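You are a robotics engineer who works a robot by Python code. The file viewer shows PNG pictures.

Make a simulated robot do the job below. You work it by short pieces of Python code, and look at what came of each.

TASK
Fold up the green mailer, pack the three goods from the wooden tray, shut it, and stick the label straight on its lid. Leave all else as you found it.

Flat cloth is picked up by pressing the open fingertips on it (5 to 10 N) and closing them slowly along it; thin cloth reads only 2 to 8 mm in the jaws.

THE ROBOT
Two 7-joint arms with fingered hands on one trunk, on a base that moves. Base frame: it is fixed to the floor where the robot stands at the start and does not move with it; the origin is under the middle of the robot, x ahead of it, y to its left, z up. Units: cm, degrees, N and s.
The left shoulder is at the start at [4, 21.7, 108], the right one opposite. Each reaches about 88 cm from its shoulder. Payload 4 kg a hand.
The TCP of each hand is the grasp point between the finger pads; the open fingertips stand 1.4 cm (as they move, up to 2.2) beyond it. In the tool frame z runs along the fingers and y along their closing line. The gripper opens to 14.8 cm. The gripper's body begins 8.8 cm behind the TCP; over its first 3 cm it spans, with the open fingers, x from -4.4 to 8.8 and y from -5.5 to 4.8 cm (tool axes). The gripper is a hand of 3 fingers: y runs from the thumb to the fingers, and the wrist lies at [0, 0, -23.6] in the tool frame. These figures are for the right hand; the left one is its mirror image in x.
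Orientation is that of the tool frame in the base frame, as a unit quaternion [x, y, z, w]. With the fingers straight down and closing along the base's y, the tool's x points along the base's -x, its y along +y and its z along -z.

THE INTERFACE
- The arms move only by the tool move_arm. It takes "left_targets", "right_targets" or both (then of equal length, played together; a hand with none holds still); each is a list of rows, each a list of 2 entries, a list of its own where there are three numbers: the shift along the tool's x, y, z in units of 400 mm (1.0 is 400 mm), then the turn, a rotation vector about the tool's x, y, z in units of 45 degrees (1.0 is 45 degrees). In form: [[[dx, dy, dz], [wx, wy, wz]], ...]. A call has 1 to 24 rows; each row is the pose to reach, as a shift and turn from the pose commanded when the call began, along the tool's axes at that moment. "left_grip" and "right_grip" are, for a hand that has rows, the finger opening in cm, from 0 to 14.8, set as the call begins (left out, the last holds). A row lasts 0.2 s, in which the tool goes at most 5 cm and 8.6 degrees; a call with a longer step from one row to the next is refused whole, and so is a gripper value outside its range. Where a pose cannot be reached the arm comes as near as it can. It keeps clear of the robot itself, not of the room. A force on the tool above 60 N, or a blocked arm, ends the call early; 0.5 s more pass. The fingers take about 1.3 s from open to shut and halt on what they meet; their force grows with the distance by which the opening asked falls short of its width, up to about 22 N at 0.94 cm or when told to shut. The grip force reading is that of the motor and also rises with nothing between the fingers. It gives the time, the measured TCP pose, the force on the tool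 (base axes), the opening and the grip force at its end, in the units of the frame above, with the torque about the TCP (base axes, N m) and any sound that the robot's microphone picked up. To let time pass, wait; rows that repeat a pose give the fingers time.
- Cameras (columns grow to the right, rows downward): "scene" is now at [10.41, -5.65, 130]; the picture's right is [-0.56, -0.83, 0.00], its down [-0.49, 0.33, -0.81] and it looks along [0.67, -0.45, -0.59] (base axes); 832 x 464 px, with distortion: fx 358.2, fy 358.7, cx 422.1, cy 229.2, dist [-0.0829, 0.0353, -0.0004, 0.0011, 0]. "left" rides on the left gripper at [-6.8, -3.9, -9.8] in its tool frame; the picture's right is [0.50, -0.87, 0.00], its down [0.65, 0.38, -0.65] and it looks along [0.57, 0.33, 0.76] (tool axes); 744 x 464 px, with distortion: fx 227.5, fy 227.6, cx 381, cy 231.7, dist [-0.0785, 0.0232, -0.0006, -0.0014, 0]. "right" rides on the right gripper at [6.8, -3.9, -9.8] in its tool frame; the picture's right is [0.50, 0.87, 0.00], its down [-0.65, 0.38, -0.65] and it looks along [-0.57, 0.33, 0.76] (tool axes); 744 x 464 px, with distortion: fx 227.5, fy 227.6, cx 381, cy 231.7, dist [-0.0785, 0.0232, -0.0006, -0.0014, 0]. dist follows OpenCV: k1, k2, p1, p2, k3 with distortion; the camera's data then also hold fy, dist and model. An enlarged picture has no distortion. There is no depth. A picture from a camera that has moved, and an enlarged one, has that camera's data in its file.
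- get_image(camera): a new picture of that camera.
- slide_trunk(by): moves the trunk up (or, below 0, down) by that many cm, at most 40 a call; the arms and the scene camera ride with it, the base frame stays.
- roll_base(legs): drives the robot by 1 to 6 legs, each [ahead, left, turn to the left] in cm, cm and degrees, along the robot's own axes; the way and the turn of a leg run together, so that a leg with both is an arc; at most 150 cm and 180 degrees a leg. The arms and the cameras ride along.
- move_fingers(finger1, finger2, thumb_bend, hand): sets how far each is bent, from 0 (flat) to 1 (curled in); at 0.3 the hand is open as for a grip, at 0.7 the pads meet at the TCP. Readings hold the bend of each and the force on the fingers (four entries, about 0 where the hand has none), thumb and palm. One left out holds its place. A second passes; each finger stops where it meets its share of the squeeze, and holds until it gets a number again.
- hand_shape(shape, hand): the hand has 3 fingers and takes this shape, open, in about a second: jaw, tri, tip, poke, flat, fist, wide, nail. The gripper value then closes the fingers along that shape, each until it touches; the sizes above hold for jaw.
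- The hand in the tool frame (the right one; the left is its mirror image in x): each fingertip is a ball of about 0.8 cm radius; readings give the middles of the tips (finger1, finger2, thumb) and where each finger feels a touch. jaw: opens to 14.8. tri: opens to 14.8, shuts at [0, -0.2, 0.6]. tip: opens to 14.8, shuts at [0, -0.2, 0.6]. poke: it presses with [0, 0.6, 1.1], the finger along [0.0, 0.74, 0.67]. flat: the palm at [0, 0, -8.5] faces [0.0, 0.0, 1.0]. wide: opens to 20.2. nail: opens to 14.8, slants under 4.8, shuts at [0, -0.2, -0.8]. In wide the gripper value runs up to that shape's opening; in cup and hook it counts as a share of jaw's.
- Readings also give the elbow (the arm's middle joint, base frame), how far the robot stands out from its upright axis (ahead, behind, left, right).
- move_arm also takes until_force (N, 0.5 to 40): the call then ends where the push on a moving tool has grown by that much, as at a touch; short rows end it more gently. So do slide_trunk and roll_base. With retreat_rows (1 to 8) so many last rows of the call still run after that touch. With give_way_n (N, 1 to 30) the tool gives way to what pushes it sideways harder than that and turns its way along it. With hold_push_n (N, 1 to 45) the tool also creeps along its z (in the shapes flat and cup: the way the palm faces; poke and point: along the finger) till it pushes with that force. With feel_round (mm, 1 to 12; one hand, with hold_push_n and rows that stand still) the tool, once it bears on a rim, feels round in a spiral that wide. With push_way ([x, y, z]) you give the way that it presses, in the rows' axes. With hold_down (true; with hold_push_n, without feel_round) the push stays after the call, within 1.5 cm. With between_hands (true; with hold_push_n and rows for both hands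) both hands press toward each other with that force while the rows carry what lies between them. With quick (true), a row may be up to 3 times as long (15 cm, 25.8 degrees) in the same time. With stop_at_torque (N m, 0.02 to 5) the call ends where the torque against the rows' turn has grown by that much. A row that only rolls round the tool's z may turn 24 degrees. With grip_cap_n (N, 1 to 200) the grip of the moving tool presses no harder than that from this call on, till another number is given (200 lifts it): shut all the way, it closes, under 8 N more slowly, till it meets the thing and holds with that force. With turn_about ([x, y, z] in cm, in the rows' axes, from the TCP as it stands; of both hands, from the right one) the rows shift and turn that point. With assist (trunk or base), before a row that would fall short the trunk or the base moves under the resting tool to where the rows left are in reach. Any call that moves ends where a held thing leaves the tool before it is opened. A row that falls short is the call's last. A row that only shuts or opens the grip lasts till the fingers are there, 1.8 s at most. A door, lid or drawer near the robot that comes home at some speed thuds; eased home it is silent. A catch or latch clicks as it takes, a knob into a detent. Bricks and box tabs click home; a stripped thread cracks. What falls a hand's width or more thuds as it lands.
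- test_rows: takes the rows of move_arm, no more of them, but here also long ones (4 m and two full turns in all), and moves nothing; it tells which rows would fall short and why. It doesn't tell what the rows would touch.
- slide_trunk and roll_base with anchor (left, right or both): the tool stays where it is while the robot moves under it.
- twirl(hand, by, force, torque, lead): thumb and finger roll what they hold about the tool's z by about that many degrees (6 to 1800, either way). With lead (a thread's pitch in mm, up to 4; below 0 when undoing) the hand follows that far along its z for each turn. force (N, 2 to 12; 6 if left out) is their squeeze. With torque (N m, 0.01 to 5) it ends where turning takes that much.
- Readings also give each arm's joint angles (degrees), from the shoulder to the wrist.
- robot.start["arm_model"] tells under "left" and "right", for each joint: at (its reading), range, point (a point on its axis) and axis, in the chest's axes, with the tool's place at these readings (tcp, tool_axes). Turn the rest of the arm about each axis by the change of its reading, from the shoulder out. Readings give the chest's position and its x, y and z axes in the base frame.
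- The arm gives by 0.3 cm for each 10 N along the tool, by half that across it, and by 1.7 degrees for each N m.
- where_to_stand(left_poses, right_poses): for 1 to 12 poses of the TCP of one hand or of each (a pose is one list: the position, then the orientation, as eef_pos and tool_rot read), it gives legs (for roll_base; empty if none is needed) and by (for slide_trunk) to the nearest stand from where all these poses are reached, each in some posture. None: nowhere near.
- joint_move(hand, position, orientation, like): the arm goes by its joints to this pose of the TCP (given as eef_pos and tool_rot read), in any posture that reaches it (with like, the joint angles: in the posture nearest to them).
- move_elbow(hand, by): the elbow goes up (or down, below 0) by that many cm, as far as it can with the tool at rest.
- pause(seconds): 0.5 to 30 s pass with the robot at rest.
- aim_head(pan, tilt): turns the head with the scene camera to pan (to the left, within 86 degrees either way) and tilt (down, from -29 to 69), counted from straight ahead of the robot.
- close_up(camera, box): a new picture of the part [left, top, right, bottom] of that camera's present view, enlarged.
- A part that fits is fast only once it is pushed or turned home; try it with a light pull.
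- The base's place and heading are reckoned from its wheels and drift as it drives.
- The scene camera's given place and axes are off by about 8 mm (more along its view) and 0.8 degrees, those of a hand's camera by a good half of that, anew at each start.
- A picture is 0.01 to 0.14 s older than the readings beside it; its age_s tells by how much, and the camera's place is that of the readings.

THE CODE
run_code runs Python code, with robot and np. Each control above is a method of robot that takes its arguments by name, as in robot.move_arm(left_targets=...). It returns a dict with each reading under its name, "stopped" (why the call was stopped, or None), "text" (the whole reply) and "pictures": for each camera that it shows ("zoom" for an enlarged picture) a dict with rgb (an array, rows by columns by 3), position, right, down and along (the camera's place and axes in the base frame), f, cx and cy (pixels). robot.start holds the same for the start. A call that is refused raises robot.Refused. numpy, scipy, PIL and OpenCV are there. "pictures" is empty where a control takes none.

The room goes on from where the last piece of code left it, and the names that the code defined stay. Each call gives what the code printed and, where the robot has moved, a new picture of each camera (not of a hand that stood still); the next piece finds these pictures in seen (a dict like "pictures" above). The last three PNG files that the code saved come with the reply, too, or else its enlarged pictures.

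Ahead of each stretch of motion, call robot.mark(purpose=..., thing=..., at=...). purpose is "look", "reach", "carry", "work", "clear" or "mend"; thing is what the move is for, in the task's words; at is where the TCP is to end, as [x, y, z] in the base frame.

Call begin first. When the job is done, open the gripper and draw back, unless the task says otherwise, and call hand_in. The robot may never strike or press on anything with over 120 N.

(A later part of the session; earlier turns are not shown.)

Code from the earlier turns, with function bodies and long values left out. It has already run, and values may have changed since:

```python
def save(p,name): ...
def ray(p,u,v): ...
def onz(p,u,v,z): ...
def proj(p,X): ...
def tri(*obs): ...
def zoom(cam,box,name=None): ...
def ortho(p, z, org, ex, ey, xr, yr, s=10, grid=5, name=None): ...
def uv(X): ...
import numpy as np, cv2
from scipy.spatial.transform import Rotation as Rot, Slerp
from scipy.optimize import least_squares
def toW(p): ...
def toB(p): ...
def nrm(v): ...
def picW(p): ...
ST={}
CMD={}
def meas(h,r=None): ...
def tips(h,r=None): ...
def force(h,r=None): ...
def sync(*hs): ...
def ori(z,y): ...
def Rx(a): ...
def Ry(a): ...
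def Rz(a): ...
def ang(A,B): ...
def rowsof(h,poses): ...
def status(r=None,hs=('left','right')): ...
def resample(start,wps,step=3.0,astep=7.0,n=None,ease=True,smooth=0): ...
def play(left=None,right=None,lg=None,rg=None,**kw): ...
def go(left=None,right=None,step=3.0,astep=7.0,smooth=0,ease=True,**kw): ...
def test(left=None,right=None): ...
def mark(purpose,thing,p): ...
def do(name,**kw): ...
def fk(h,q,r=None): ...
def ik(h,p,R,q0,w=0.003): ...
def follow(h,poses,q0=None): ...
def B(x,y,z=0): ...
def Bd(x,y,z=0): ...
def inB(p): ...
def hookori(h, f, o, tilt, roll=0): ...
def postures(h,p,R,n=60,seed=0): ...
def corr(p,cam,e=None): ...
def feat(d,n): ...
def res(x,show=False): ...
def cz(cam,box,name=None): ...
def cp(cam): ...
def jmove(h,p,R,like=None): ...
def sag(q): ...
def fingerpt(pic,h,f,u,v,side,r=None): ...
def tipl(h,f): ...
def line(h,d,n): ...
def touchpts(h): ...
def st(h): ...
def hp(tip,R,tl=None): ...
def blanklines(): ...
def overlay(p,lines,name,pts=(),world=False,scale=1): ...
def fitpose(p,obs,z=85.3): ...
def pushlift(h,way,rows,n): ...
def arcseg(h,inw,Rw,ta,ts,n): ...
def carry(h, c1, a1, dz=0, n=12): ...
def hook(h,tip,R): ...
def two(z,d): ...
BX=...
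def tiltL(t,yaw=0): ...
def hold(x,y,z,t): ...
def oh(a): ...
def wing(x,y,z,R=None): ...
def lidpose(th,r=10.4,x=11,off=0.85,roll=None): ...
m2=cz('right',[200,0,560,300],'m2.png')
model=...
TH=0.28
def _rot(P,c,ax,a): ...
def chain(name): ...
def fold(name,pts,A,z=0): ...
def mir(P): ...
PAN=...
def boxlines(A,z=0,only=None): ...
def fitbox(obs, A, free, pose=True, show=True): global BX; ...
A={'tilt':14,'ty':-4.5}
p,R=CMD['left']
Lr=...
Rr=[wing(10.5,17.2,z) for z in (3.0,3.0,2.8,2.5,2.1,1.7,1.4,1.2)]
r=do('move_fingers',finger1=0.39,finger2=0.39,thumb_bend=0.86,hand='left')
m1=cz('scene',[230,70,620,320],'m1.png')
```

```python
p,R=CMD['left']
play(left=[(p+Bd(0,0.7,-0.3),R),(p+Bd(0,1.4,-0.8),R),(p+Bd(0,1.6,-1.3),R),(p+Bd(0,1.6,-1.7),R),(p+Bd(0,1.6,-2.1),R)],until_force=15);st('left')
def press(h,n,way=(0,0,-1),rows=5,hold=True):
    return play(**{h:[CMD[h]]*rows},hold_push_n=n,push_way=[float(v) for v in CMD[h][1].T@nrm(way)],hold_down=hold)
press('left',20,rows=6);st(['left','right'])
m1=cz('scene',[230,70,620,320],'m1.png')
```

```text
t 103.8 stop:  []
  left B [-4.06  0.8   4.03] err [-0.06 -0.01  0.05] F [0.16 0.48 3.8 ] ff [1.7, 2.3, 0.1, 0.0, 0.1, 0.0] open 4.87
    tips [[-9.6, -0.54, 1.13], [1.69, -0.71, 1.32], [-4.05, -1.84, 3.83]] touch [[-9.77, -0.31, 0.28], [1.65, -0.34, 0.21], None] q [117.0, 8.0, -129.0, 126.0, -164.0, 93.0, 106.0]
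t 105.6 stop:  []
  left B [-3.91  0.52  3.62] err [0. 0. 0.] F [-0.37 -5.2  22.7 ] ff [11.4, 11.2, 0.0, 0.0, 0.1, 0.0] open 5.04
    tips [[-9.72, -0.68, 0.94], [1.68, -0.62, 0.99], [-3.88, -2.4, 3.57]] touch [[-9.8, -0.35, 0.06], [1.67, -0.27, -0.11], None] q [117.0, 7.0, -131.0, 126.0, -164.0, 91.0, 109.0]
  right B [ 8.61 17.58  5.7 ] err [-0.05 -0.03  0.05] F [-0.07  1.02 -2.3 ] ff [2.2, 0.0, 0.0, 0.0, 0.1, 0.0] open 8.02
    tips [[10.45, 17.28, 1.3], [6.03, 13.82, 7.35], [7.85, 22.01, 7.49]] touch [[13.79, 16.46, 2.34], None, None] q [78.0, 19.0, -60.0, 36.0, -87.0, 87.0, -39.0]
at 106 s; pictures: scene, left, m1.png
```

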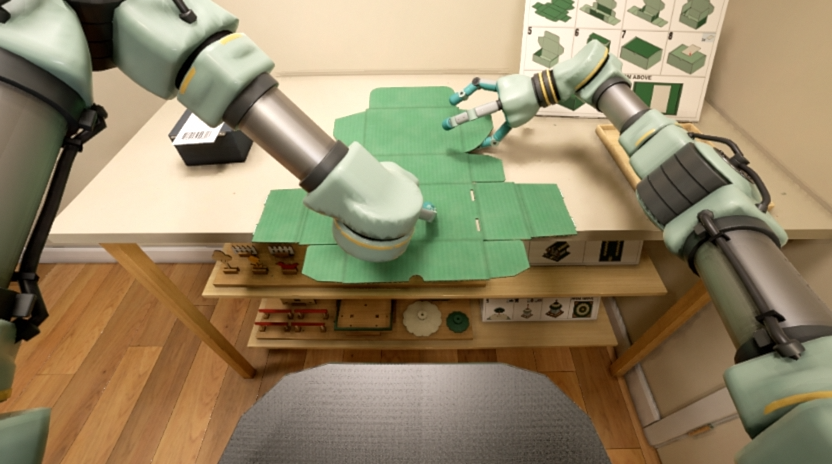

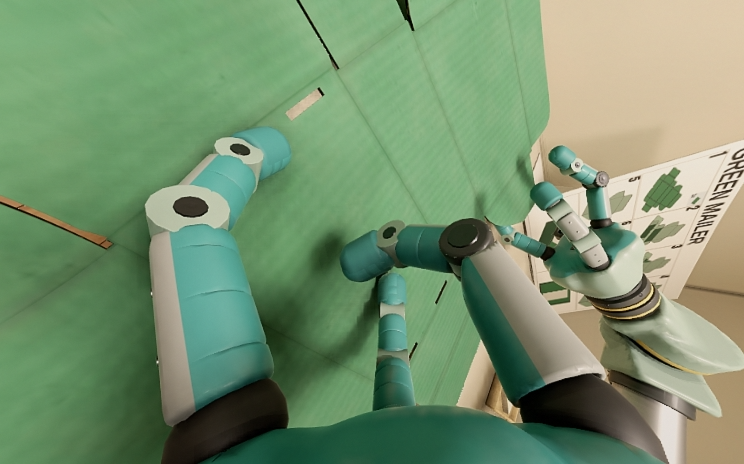

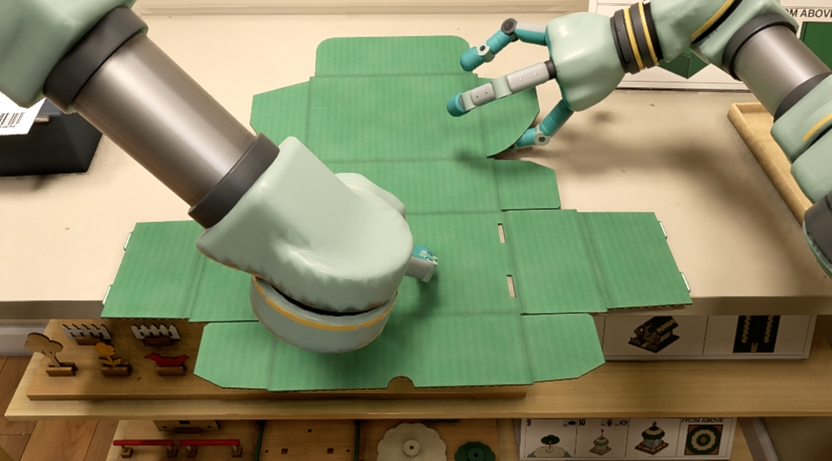

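```python
A={'B':13}
fitbox([(m1,'base',(10.22,3.54),(501,233)),(m1,'base',(10.22,-3.54),(511,286)),(m1,'bR',(26.03,-6.08),(691,303)),(m1,'bR',(26.03,6.08),(654,212)),(m1,'bL',(-26.03,6.08),(133,223)),(m1,'bL',(-26.03,-6.08),(102,317)),(m1,'wL',(-16.15,24.2),(252,94)),(m1,'eBR',(16.81,12.21),(555,170))],A,['B','lid'])
def lidpose(th,r=10.4,d=1.0):
    t=np.radians(th);u=np.clip((th-13)/25,0,1);v=np.clip((th-13)/90,0,1)
    x=10.4-1.0*u
    c=np.array([x,6.7+r*np.cos(t)+d*np.sin(t),-0.14+r*np.sin(t)-d*np.cos(t)])
    R=Rot.from_rotvec(Bd(1,0)*np.radians(0.8*(th-13))).as_matrix()@hookori('right',0,oh(-12+18*v),60+10*u)
    return wing(*c,R=R)
Rr=[lidpose(t) for t in (16,21,27,33,40,47,54,61,67,72,75)]
print(test(right=Rr+[lidpose(t) for t in range(82,126,7)]).split('\n')[0])
mark('work','back wall and lid of the green mailer',lidpose(115)[0])
play(right=Rr);st(['right','left']);print(toW(ST['r']['right_elbow']))
m1=cz('scene',[230,20,620,320],'m1.png')
```

```text
pose [-0.54 32.59  1.63] {'B': 10.7, 'lid': 2.3} res [0.02 0.06 0.05 0.12 0.37 0.14 0.05 0.15]
every row is in reach
t 108.5 stop:  []
  right B [ 8.33  6.47 12.64] err [ 0.01 -0.3  -0.06] F [ 2.9   1.33 -4.8 ] ff [6.5, 0.0, 0.0, 0.0, 0.1, 0.0] open 7.99
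    tips [[9.37, 10.04, 9.57], [6.92, 2.26, 10.68], [6.96, 7.63, 17.14]] touch [[14.77, 9.29, 10.67], None, None] q [59.0, 38.0, -43.0, 89.0, -82.0, 64.0, -57.0]
  left B [-3.58  0.97  3.84] err [-0.    0.19  0.22] F [-0.93 -1.69 20.1 ] ff [10.3, 10.5, 0.0, 0.1, 0.0, 0.0] open 5.11
    tips [[-9.18, -0.36, 0.96], [1.92, -0.36, 0.92], [-3.55, -2.1, 3.86]] touch [[-9.38, -0.01, -0.01], [2.0, 0.02, 0.12], None] q [119.0, 6.0, -133.0, 126.0, -162.0, 88.0, 112.0]
[42.27 10.51 93.81]
at 109 s; pictures: scene, right, m1.png
```

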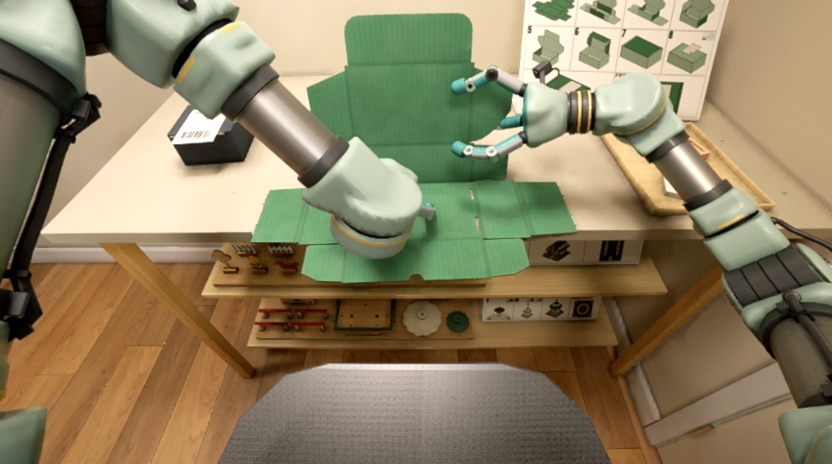

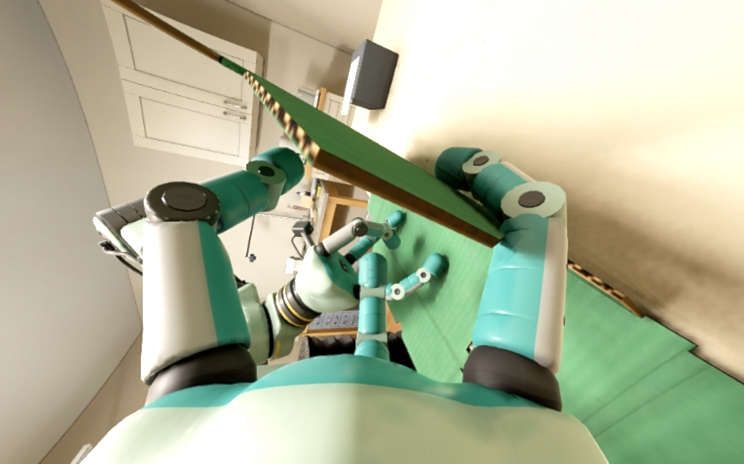

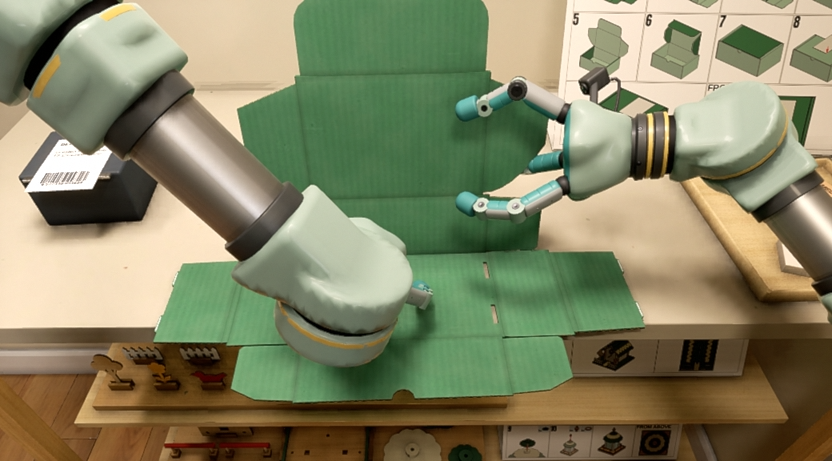

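```python
A.update(B=72,lid=5,wR=10)
fitbox([(m1,'base',(10.22,3.54),(487,269)),(m1,'base',(10.22,-3.54),(494,314)),(m1,'bR',(26.03,-6.08),(643,327)),(m1,'bR',(26.03,6.08),(612,251)),(m1,'bL',(-26.03,6.08),(182,264)),(m1,'bL',(-26.03,-6.08),(156,340)),
(m1,'wL',(-16.15,24.2),(238,106)),(m1,'lid',(-9.72,27.1),(295,75)),(m1,'lid',(9.72,27.1),(490,71)),(m1,'B',(10.6,14.1),(490,195)),(m1,'wR',(16.15,24.2),(546,102))],A,['B','lid','wR'])
overlay(m1,boxlines(A),'m1o.png',scale=1.5)
m2=cz('right',[250,60,620,330]);overlay(m2,boxlines(A),'m2o.png')
st('right')
```

```text
pose [-0.53 32.81  2.  ] {'B': 76.7, 'lid': -1.7, 'wR': -5.5} res [0.18 0.09 0.13 0.12 0.14 0.28 0.12 0.2  0.05 0.06 0.35]
t 108.5 stop:  []
  right B [ 8.36  6.19 12.64] err [ 0.01 -0.3  -0.06] F [ 2.91  1.31 -4.8 ] ff [6.5, 0.0, 0.0, 0.0, 0.1, 0.0] open 7.99
    tips [[9.42, 9.76, 9.57], [6.92, 1.99, 10.68], [6.99, 7.36, 17.14]] touch [[14.82, 8.97, 10.67], None, None] q [59.0, 38.0, -43.0, 89.0, -82.0, 64.0, -57.0]
at 109 s; pictures: m1o.png, m2o.png
```

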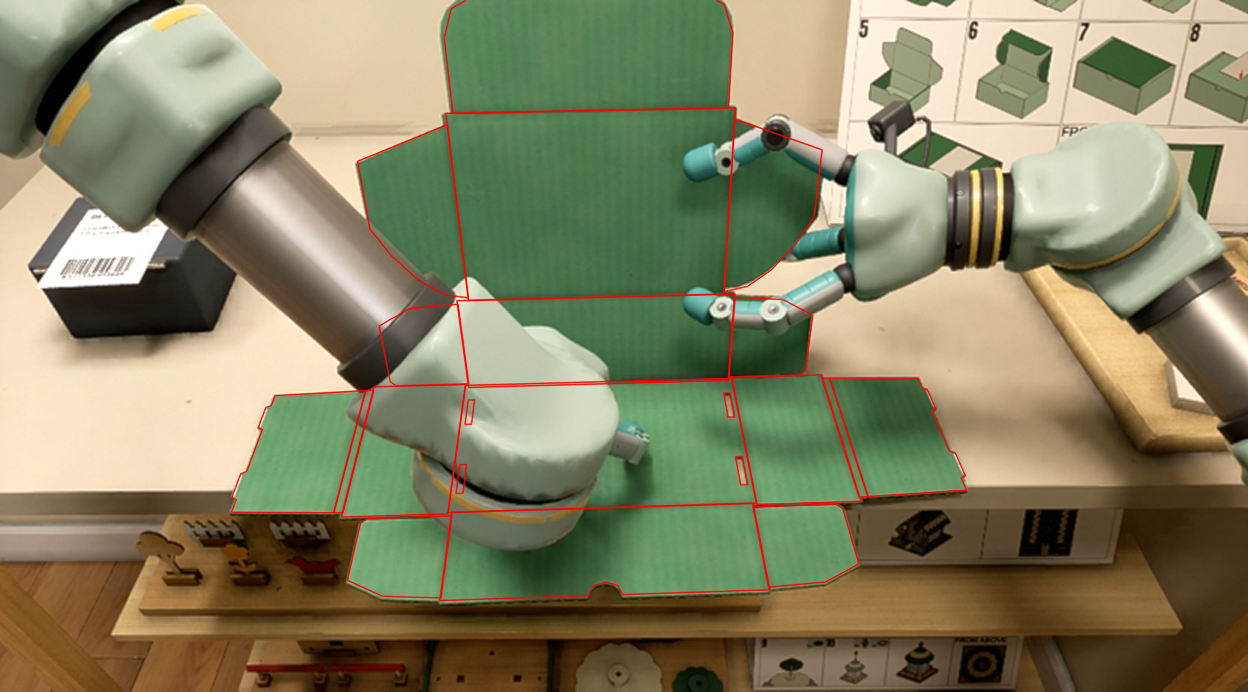

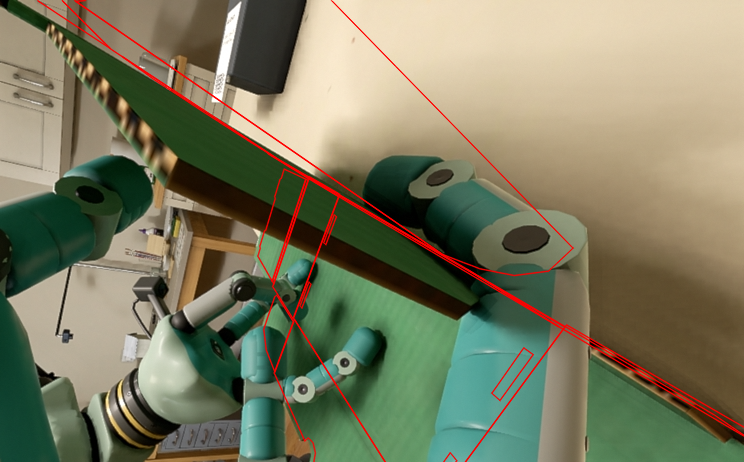

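```python
def lidpose(th,r=10.2,d=1.0,u=1):
    t=np.radians(th);v=np.clip((th-13)/90,0,1)
    c=np.array([9.4+0.8*u,6.7+r*np.cos(t)+d*np.sin(t),-0.14+r*np.sin(t)-d*np.cos(t)])
    R=Rot.from_rotvec(Bd(1,0)*np.radians(0.8*(th-13)+6*u)).as_matrix()@hookori('right',0,oh(-12+18*v),70+14*u)
    return wing(*c,R=R)
Rr=[lidpose(t,u=u) for t,u in ((77,.25),(80,.5),(83,.75),(87,1),(94,1),(101,1),(107,1),(112,1),(115,1))]
print(test(right=Rr).split('\n')[0])
play(right=Rr);st(['right','left']);print(toW(ST['r']['right_elbow']))
m1=cz('scene',[230,20,620,320],'m1.png')
m3=cp('left');save(m3,'m3.png')
```

```text
every row is in reach
t 110.8 stop:  []
  right B [10.28 -1.68  9.97] err [-0.01 -0.15  0.23] F [-1.36  1.81  1.2 ] ff [1.5, 0.0, 0.0, 0.0, 0.1, 0.0] open 8.03
    tips [[10.17, 3.13, 9.75], [9.82, -4.06, 5.77], [9.0, -3.83, 14.12]] touch [[10.26, 2.48, 9.51], None, None] q [45.0, 41.0, -34.0, 95.0, -74.0, 72.0, -109.0]
  left B [-3.63  0.75  3.84] err [-0.05  0.17  0.22] F [-1.51 -0.7  19.7 ] ff [10.4, 9.7, 0.1, 0.0, 0.0, 0.0] open 5.06
    tips [[-9.24, -0.55, 0.96], [2.06, -0.58, 0.96], [-3.62, -2.32, 3.86]] touch [[-9.43, -0.25, 0.05], [2.09, -0.35, -0.03], None] q [119.0, 6.0, -133.0, 126.0, -162.0, 88.0, 112.0]
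[44.6   5.5  89.21]
at 111 s; pictures: scene, right, m1.png, m3.png
```

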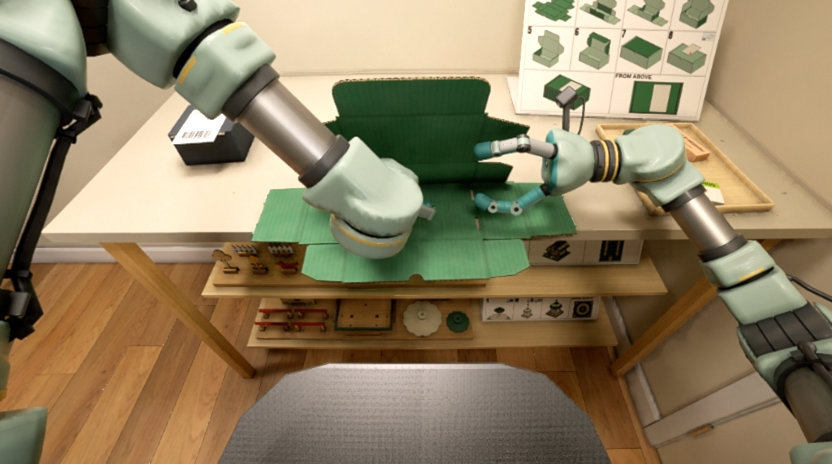

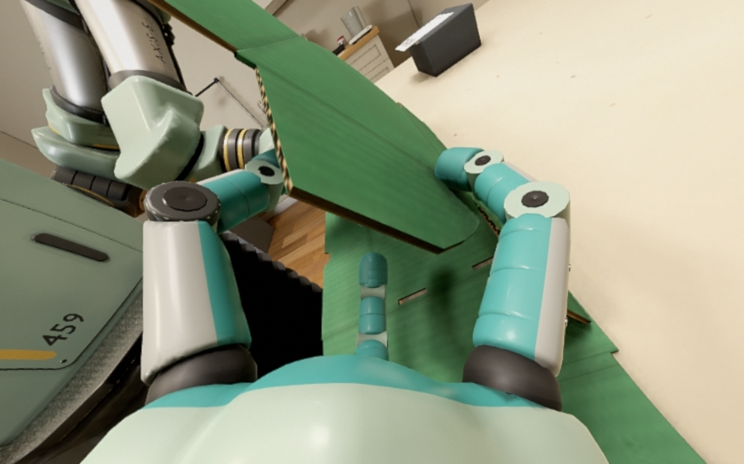

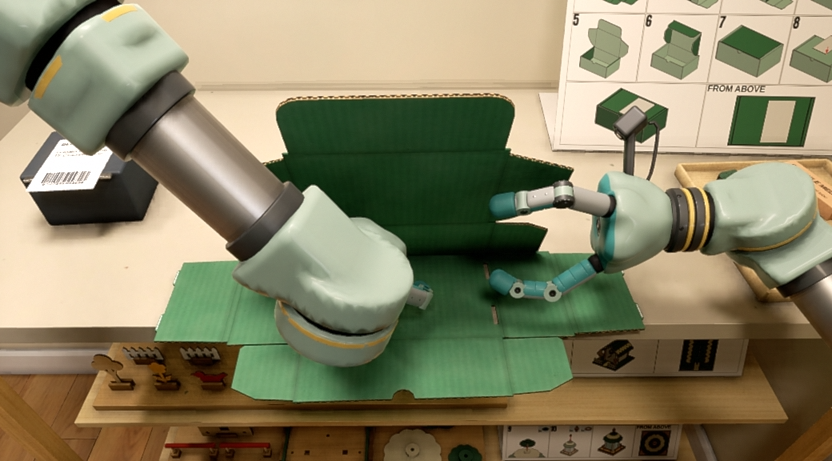

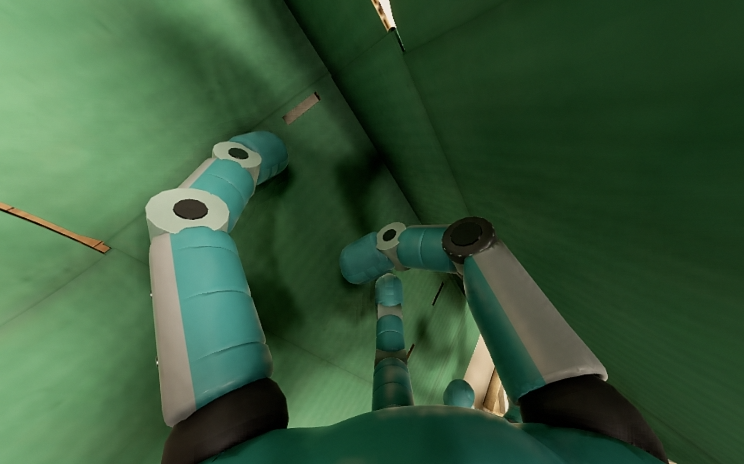

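```python
play(right=[lidpose(t) for t in (111,105,99,94,92)]);st(['right'])
m1=cz('scene',[230,0,620,320],'m1.png')
```

```text
t 112.5 stop:  []
  right B [10.07  2.76 11.91] err [-0.22 -0.07  0.1 ] F [ 0.56  1.13 -1.2 ] ff [0.8, 0.0, 0.0, 0.0, 0.0, 0.0] open 8.02
    tips [[9.91, 7.25, 10.17], [9.44, -0.83, 8.71], [8.97, 2.07, 16.58]] touch [[9.9, 6.46, 10.13], None, None] q [54.0, 37.0, -38.0, 82.0, -72.0, 78.0, -97.0]
at 112 s; pictures: scene, right, m1.png
```

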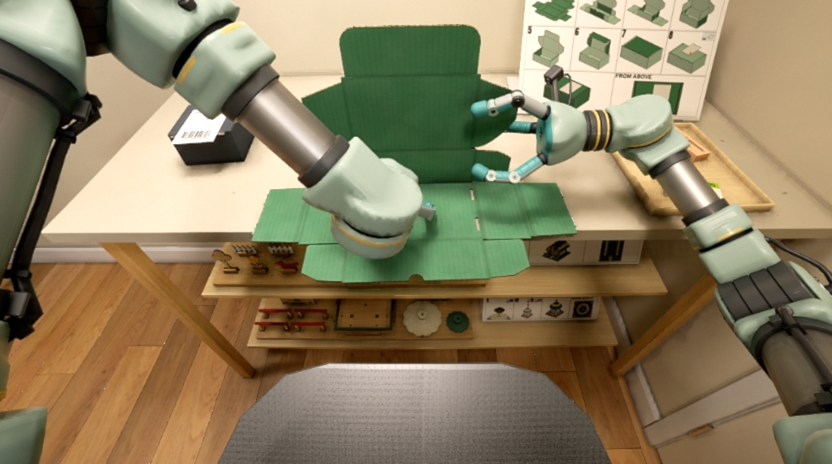

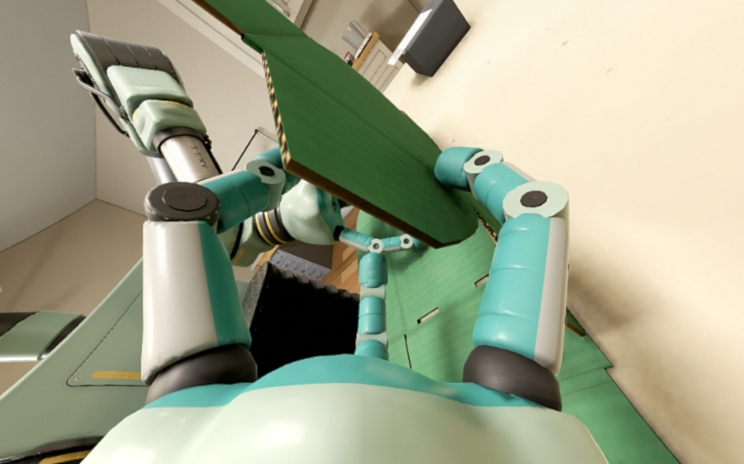

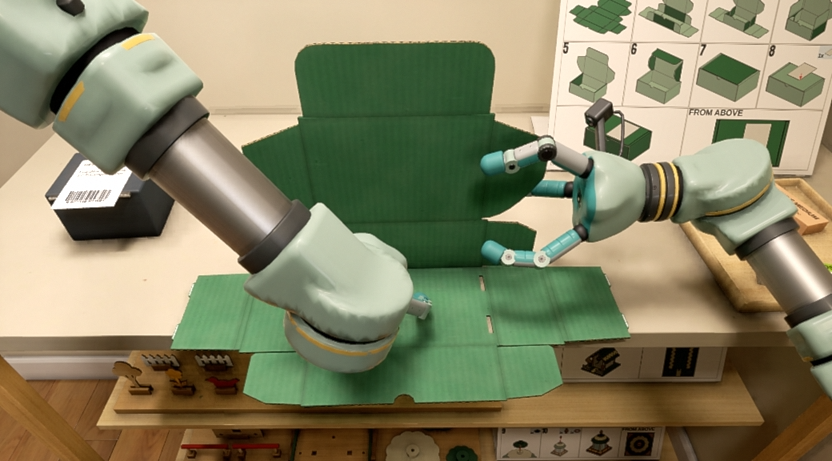

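```python
def ffmean(h,i=0): return ST['r'][h+'_finger forces'][i]
play(right=[lidpose(t) for t in (88,82,78)]);print(78,ffmean('right'),touchpts('right'))
if ffmean('right')>0.25:
    play(right=[lidpose(t) for t in (74,68,64)]);print(64,ffmean('right'),touchpts('right'))
st(['right'])
m1=cz('scene',[230,0,620,320],'m1.png')
m2=cz('right',[250,60,620,330],'m2.png')
```

```text
78 0.5 [[10.05, 9.06, 9.6], None, None]
64 0.4 [[10.08, 11.47, 8.98], None, None]
t 115.6 stop:  []
  right B [10.24  8.54 11.98] err [-0.06 -0.01  0.08] F [-0.25 -0.37  0.1 ] ff [0.4, 0.1, 0.0, 0.0, 0.1, 0.0] open 8.05
    tips [[10.05, 12.17, 8.6], [9.19, 4.06, 10.46], [9.53, 9.75, 16.62]] touch [[10.08, 11.47, 8.98], None, None] q [61.0, 31.0, -42.0, 64.0, -70.0, 84.0, -85.0]
at 116 s; pictures: scene, right, m1.png, m2.png
```

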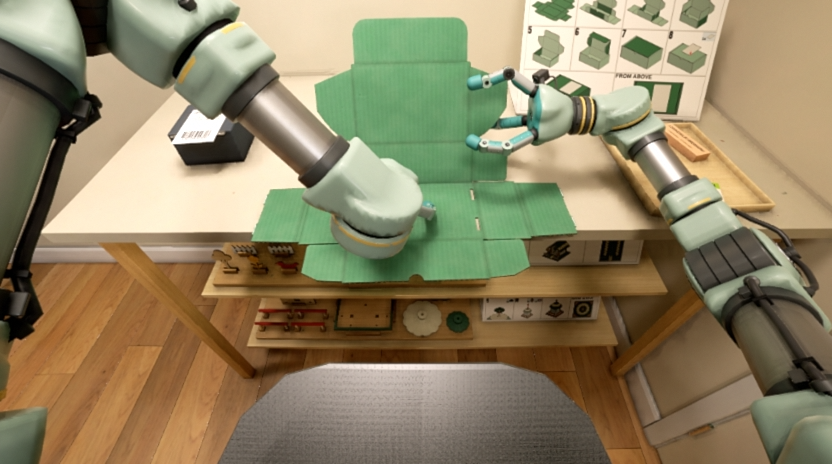

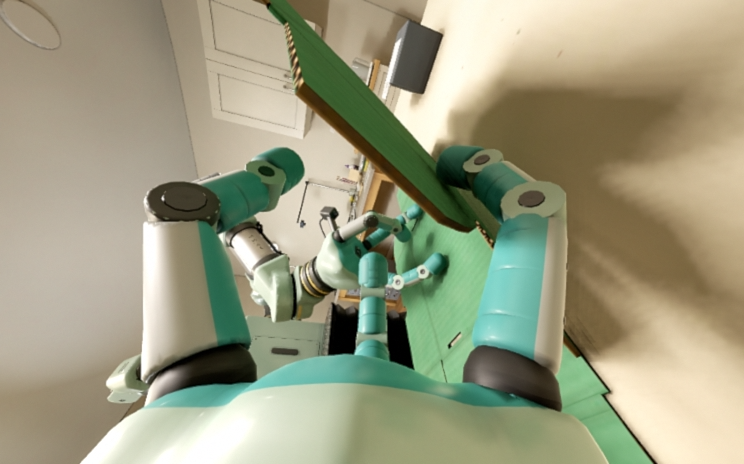

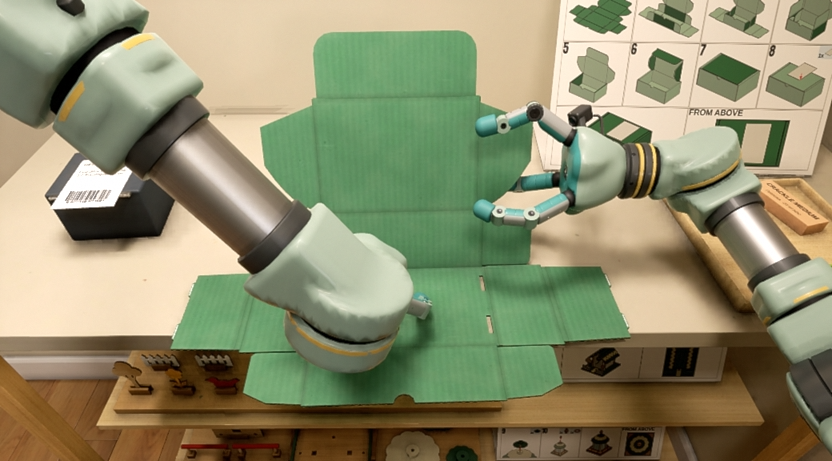

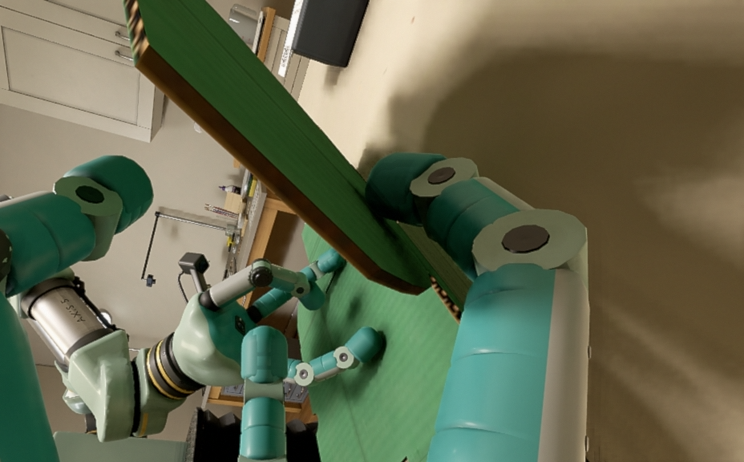

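```python
def lidp(th,r,x,tilt,rho,yaw=0,d=1.0):
    t=np.radians(th)
    c=np.array([x,6.7+r*np.cos(t)+d*np.sin(t),-0.14+r*np.sin(t)-d*np.cos(t)])
    R=Rot.from_rotvec(Bd(1,0)*np.radians(rho)).as_matrix()@hookori('right',0,oh(yaw),tilt)
    return wing(*c,R=R)
sweep=[]
for th_ in [48,55,62,69,76,83,90,97,104,111,118,125,132,138,144,150,156,161,165,169,172,175]:
    u=np.clip((th_-48)/55,0,1)
    sweep.append(lidp(th_,10.2+14.3*u,10.0-2.6*min(1,u*1.6),86+9*min(1,u*3),min(0.8*(th_-13)+6,92),yaw=-6+8*u))
print(test(right=[lidpose(t) for t in (56,44)]+sweep).split('\n')[0])
q=None
for i,s_ in enumerate(sweep):
    q,e=follow('right',[s_],q)
    if i%3==0: print(q.round(),round(e,2),inB(s_[0]).round(1),fk('right',q)[2][[3,5]].round().tolist())
RLh=ori([0,0,-1],oh(240))
p,R=CMD['left']
Lr=resample(CMD['left'],[(p+[0,0,2.8],R),(B(-14,0,5),Slerp([0,1],Rot.from_matrix([R,RLh]))(.6).as_matrix()),(B(-21.8,0.6,3.2),RLh)],n=13,smooth=1)
print(test(left=Lr).split('\n')[0],follow('left',Lr))
```

```text
every row is in reach
[ 63.  26. -43.  50. -69.  88. -82.] 0.0 [10.3 11.6 10.8] [[36.0, 15.0, 94.0], [33.0, 43.0, 96.0]]
[  69.   23.  -43.   44.  -68.  102. -103.] 0.0 [ 9.4  9.6 17.1] [[34.0, 17.0, 97.0], [32.0, 44.0, 100.0]]
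[ 66.  30. -38.  70. -68.  91. -98.] 0.0 [ 8.4  3.3 22.8] [[38.0, 14.0, 97.0], [31.0, 39.0, 107.0]]
[ 58.  38. -31.  97. -69.  80. -96.] 0.0 [ 8.4 -5.8 23.6] [[43.0, 10.0, 94.0], [31.0, 30.0, 110.0]]
[ 43.  45. -25. 116. -68.  72. -99.] 0.0 [  8.4 -13.7  18.6] [[46.0, 4.0, 90.0], [32.0, 22.0, 105.0]]
[  28.   48.  -23.  125.  -68.   67. -104.] 0.0 [  8.4 -18.7  12.9] [[48.0, -2.0, 87.0], [32.0, 17.0, 99.0]]
[  17.   49.  -23.  126.  -69.   67. -113.] 0.0 [  8.4 -21.4   7. ] [[49.0, -6.0, 85.0], [32.0, 15.0, 93.0]]
[  12.   49.  -24.  123.  -70.   68. -121.] 0.0 [  8.4 -22.3   2.9] [[48.0, -9.0, 84.0], [32.0, 14.0, 89.0]]
every row is in reach (array([ 121.1 ,   31.21, -133.83,   92.94,  -84.01,   76.83,   -4.38]), np.float64(0.001373336101366869))
at 116 s; pictures: scene
```

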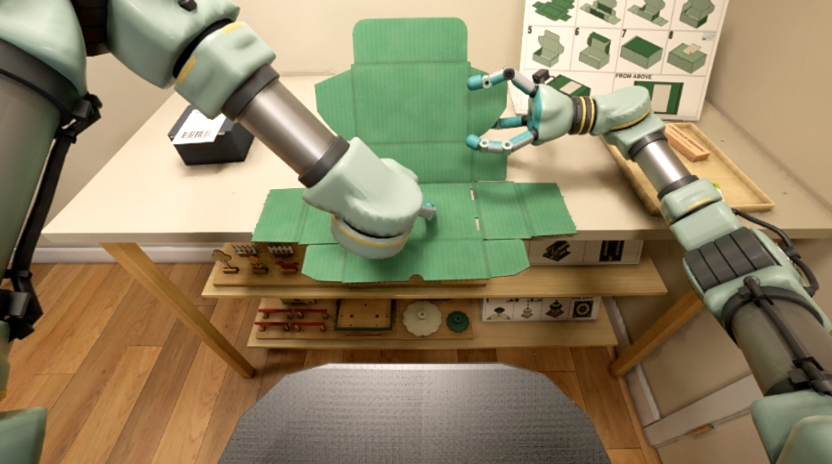

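```python
play(right=[lidpose(t) for t in (59,52,46,42)]);print(ffmean('right'),touchpts('right'))
mark('reach','left side flap of the green mailer',B(-21.8,0.6,1.4))
Lr=resample(CMD['left'],[(p+[0,0,2.8],R),(B(-14,0,5.2),Slerp([0,1],Rot.from_matrix([R,RLh]))(.6).as_matrix()),(B(-21.8,0.6,3.6),RLh)],n=13,smooth=1)
play(left=Lr[:3]);play(left=Lr[3:],lg=7.0);st('left');sync('left')
m1=cz('scene',[230,0,620,320],'m1.png')
```

```text
0.1 [None, None, None]
Traceback (most recent call last):
  File "code59", line 5, in <module>
    play(left=Lr[:3]);play(left=Lr[3:],lg=7.0);st('left');sync('left')
                      ~~~~^^^^^^^^^^^^^^^^^^^^
Refused: row 1 steps farther than a row can; nothing moved
at 118 s; pictures: scene, right, left
```

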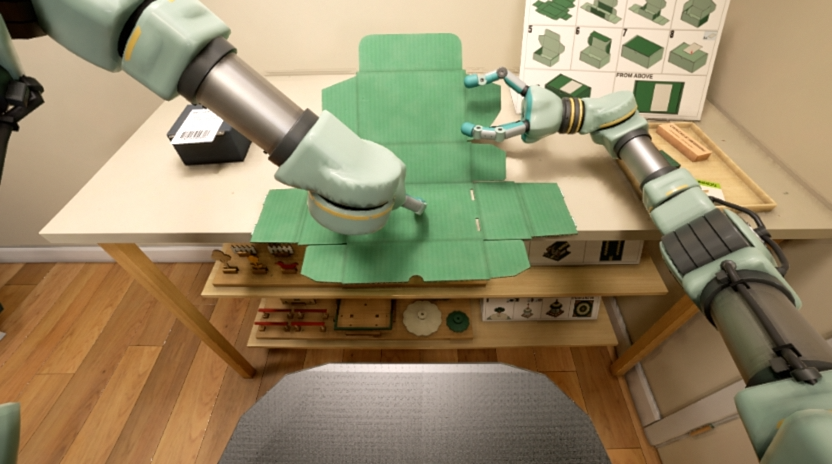

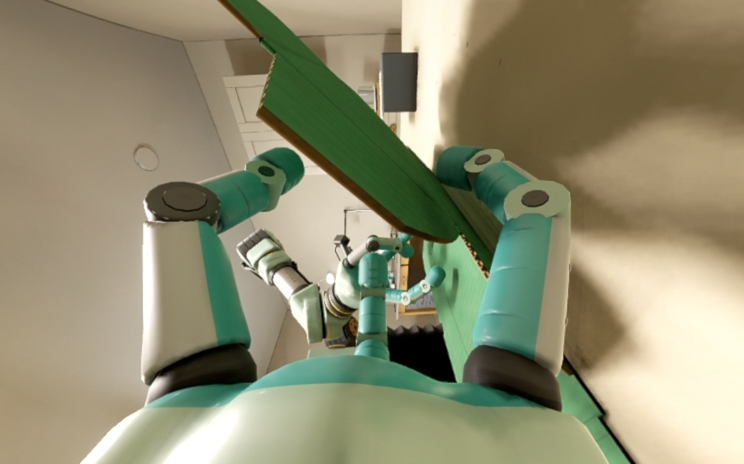

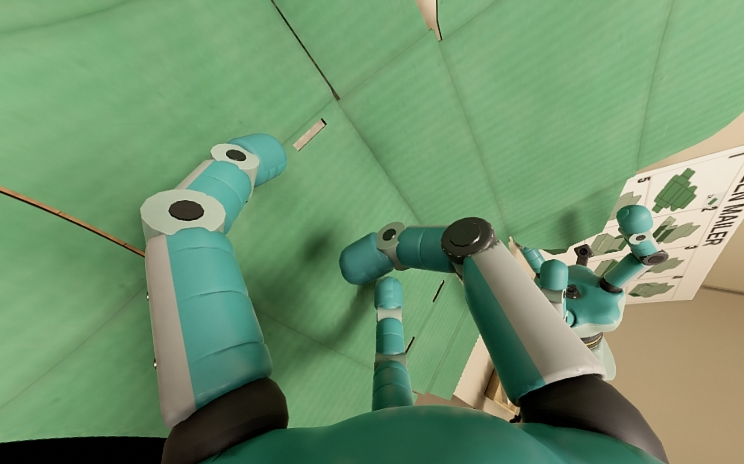

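```python
st('left');sync('left');p,R=CMD['left']
print(ang(R,RLh))
go(left=[(B(-14,0,5.6),Slerp([0,1],Rot.from_matrix([R,RLh]))(.6).as_matrix()),(B(-21.8,0.6,4.2),RLh),(B(-21.8,0.6,2.4),RLh)],lg=7.0,smooth=1,astep=6.8);st('left')
m1=cz('scene',[230,0,620,320],'m1.png')
```

```text
t 118.0 stop: stopped in row 3 (left hand): the held thing left the tool; the commanded pose is now the  []
  left B [-5.05  0.77  5.28] err [0. 0. 0.] F [ 0.2  -0.73  0.8 ] ff [0.1, 0.0, 0.0, 0.0, 0.1, 0.1] open 5.07
    tips [[-10.82, -0.66, 2.6], [0.53, -1.14, 2.41], [-5.13, -2.29, 5.49]] touch [None, None, None] q [122.0, 10.0, -131.0, 127.0, -157.0, 83.0, 106.0]
56.17732943172215
t 120.6 stop:  []
  left B [-22.12   0.49   2.33] err [-0.32 -0.11 -0.07] F [ 0.14 -0.42  0.  ] ff [0.1, 0.0, 0.0, 0.1, 0.0, 0.0] open 7.03
    tips [[-26.41, 0.42, 1.88], [-19.9, -3.37, 1.86], [-19.98, 4.23, 1.86]] touch [None, None, None] q [118.0, 35.0, -128.0, 95.0, -91.0, 80.0, -2.0]
at 121 s; pictures: scene, left, m1.png
```

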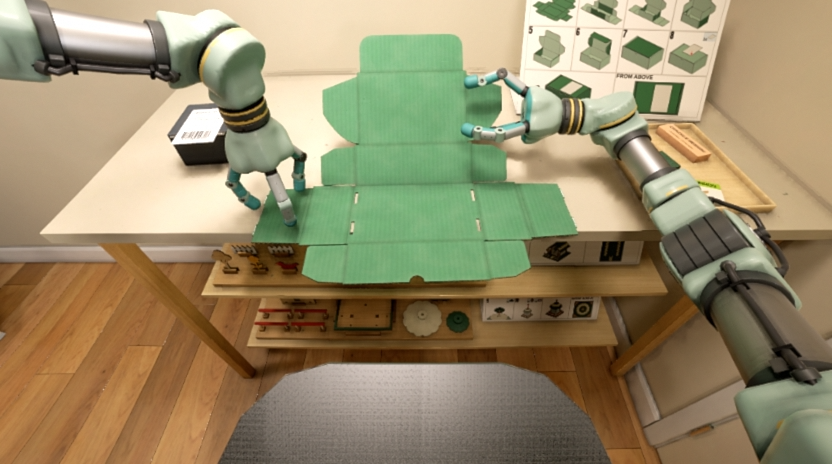

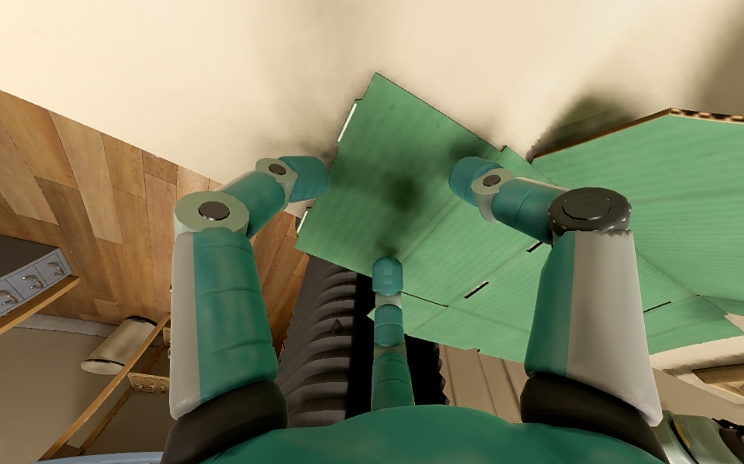

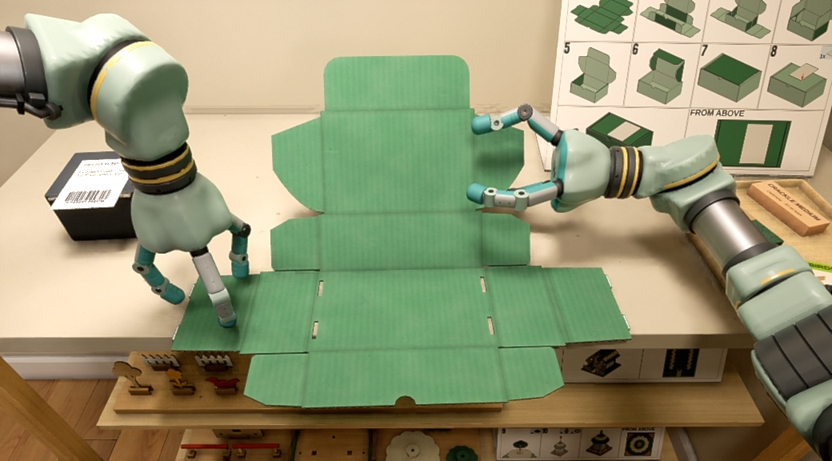

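```python
A.update(B=45,lid=0,wR=0)
fitbox([(m1,'base',(10.22,3.54),(483.5,285)),(m1,'base',(10.22,-3.54),(490.5,325)),(m1,'base',(-10.22,3.54),(320.5,288)),(m1,'base',(-10.22,-3.54),(315.5,329)),(m1,'bR',(26.03,-6.08),(631,338)),(m1,'bR',(26.03,6.08),(600,268)),(m1,'bL',(-26.03,-6.08),(172,349)),
(m1,'wL',(-16.15,24.2),(272,135)),(m1,'lid',(-9.72,27.1),(320,111)),(m1,'lid',(9.72,27.1),(474,108)),(m1,'eBL',(-16.81,12.21),(271,229)),(m1,'eBR',(16.81,12.21),(530,225))],A,['B','lid'])
sync('left');p,R=CMD['left']
play(left=[(p+Bd(0.2,0.7,-0.3),R),(p+Bd(0.3,0.9,-0.7),R),(p+Bd(0.3,0.9,-1.0),R)]);press('left',18,rows=6);st('left')
def sweepp(th_):
    u=np.clip((th_-46)/55,0,1);r_=10.2+14.3*u
    return lidp(th_,r_,np.interp(r_,[10.2,13,18,23],[10.1,9.2,9.0,7.5]),85+10*min(1,u*3),min(0.8*(th_-13)+6,92),yaw=-6+8*u)
mark('work','back wall and lid of the green mailer',sweepp(170)[0])
play(right=[sweepp(t) for t in (46,51,57,63,69,75,81,87,93,99,106,113,120,127,132,135)]);st(['right','left'])
m1=cz('scene',[230,60,640,380],'m1.png')
```

```text
pose [-0.5  32.66  1.65] {'B': 42.6, 'lid': 3.7} res [0.18 0.03 0.08 0.07 0.06 0.18 0.11 0.06 0.22 0.06 0.12 0.12]
t 123.7 stop:  []
  left B [-21.62   1.61   1.35] err [0. 0. 0.] F [-2.74 -1.65 18.3 ] ff [2.3, 11.8, 0.1, 0.0, 5.2, 0.0] open 6.98
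    tips [[-26.06, 1.62, 0.76], [-19.58, -2.21, 0.99], [-19.6, 5.14, 0.94]] touch [[-25.98, 1.4, 0.06], [-19.5, -2.09, 0.12], [-19.53, 5.7, 0.06]] q [116.0, 33.0, -128.0, 92.0, -90.0, 80.0, -4.0]
t 127.3 stop:  []
  right B [  8.31 -14.55  17.97] err [-0.2   0.09  0.2 ] F [0.24 0.27 0.9 ] ff [0.8, 0.1, 0.0, 0.0, 0.0, 0.0] open 8.05
    tips [[7.37, -9.79, 18.16], [7.96, -16.73, 13.66], [7.78, -17.12, 22.04]] touch [[7.43, -10.28, 17.64], None, None] q [40.0, 46.0, -26.0, 119.0, -67.0, 68.0, -98.0]
  left B [-21.64   1.58   1.38] err [-0.01 -0.03  0.03] F [-4.77 -2.49 17.8 ] ff [2.5, 12.2, 0.1, 0.1, 4.8, 0.1] open 6.98
    tips [[-25.96, 1.52, 0.82], [-19.4, -2.03, 0.93], [-19.51, 5.35, 0.88]] touch [[-25.9, 1.34, -0.06], [-19.64, -2.23, 0.03], [-19.51, 5.87, 0.09]] q [115.0, 33.0, -128.0, 91.0, -90.0, 80.0, -4.0]
at 127 s; pictures: scene, right, left, m1.png
```

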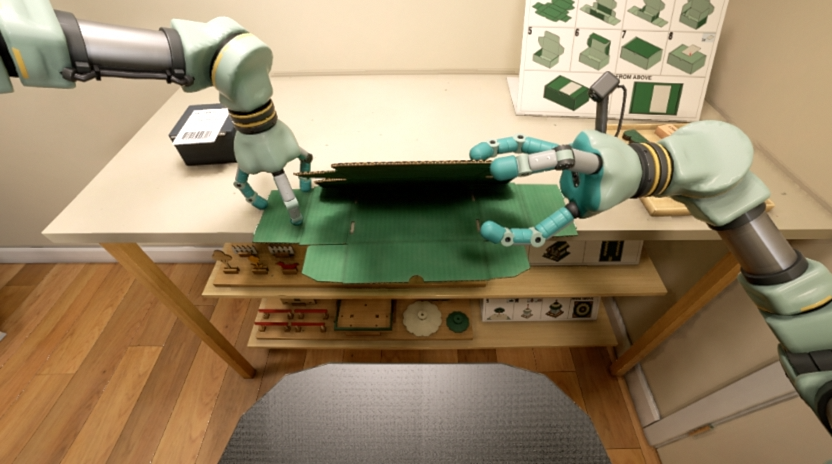

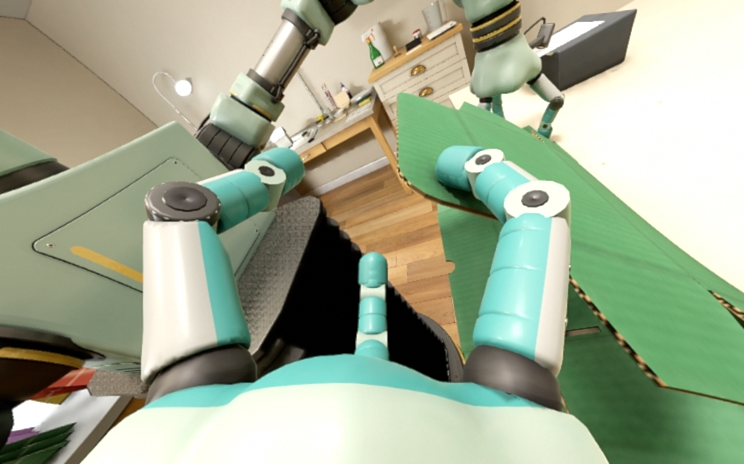

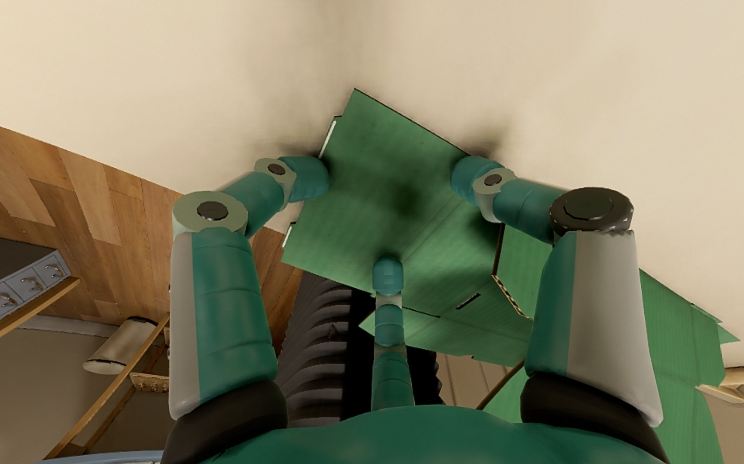

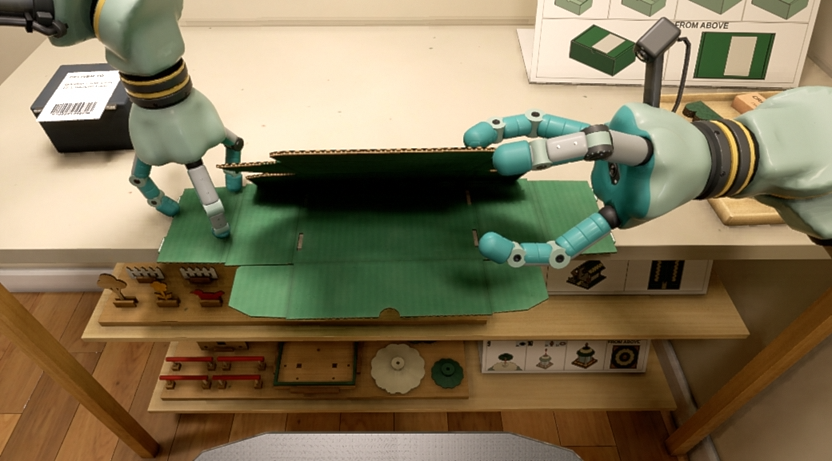

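```python
for ts in ((139,145,151,155),(159,163,167),(170,173,176)):
    play(right=[sweepp(t) for t in ts]);print(ts[-1],ffmean('right'),touchpts('right'),force('right'))
    if ffmean('right')>1.6: break
st(['right','left'])
m1=cz('scene',[230,110,640,380],'m1.png')
m3=cz('left',[380,150,744,464],'m3.png')
```

```text
155 1.3 [[7.4, -15.21, 10.66], None, None] [0.33 1.27 0.8 ]
167 1.2 [[7.13, -17.12, 5.71], None, None] [-0.92 -0.1   0.7 ]
176 1.3 [[9.36, -15.93, 1.91], None, None] [1.01 1.   1.4 ]
t 131.6 stop:  []
  right B [  8.52 -22.32   2.44] err [ 0.    0.07 -0.  ] F [1.04 0.97 1.4 ] ff [1.3, 0.0, 0.1, 0.0, 0.1, 0.1] open 8.07
    tips [[7.48, -17.54, 2.65], [8.17, -24.52, -1.87], [7.99, -24.89, 6.51]] touch [[9.36, -15.93, 1.91], None, None] q [11.0, 50.0, -25.0, 124.0, -69.0, 66.0, -122.0]
  left B [-21.64   1.62   1.38] err [-0.02  0.01  0.03] F [-5.14 -0.72 18.2 ] ff [1.8, 14.0, 0.0, 0.1, 3.7, 0.0] open 6.94
    tips [[-25.97, 1.53, 0.94], [-19.54, -2.19, 0.89], [-19.53, 5.4, 0.9]] touch [[-25.9, 1.2, 0.02], [-19.65, -2.15, 0.04], [-19.72, 5.8, 0.11]] q [115.0, 33.0, -128.0, 91.0, -90.0, 80.0, -4.0]
at 132 s; pictures: scene, right, m1.png, m3.png
```

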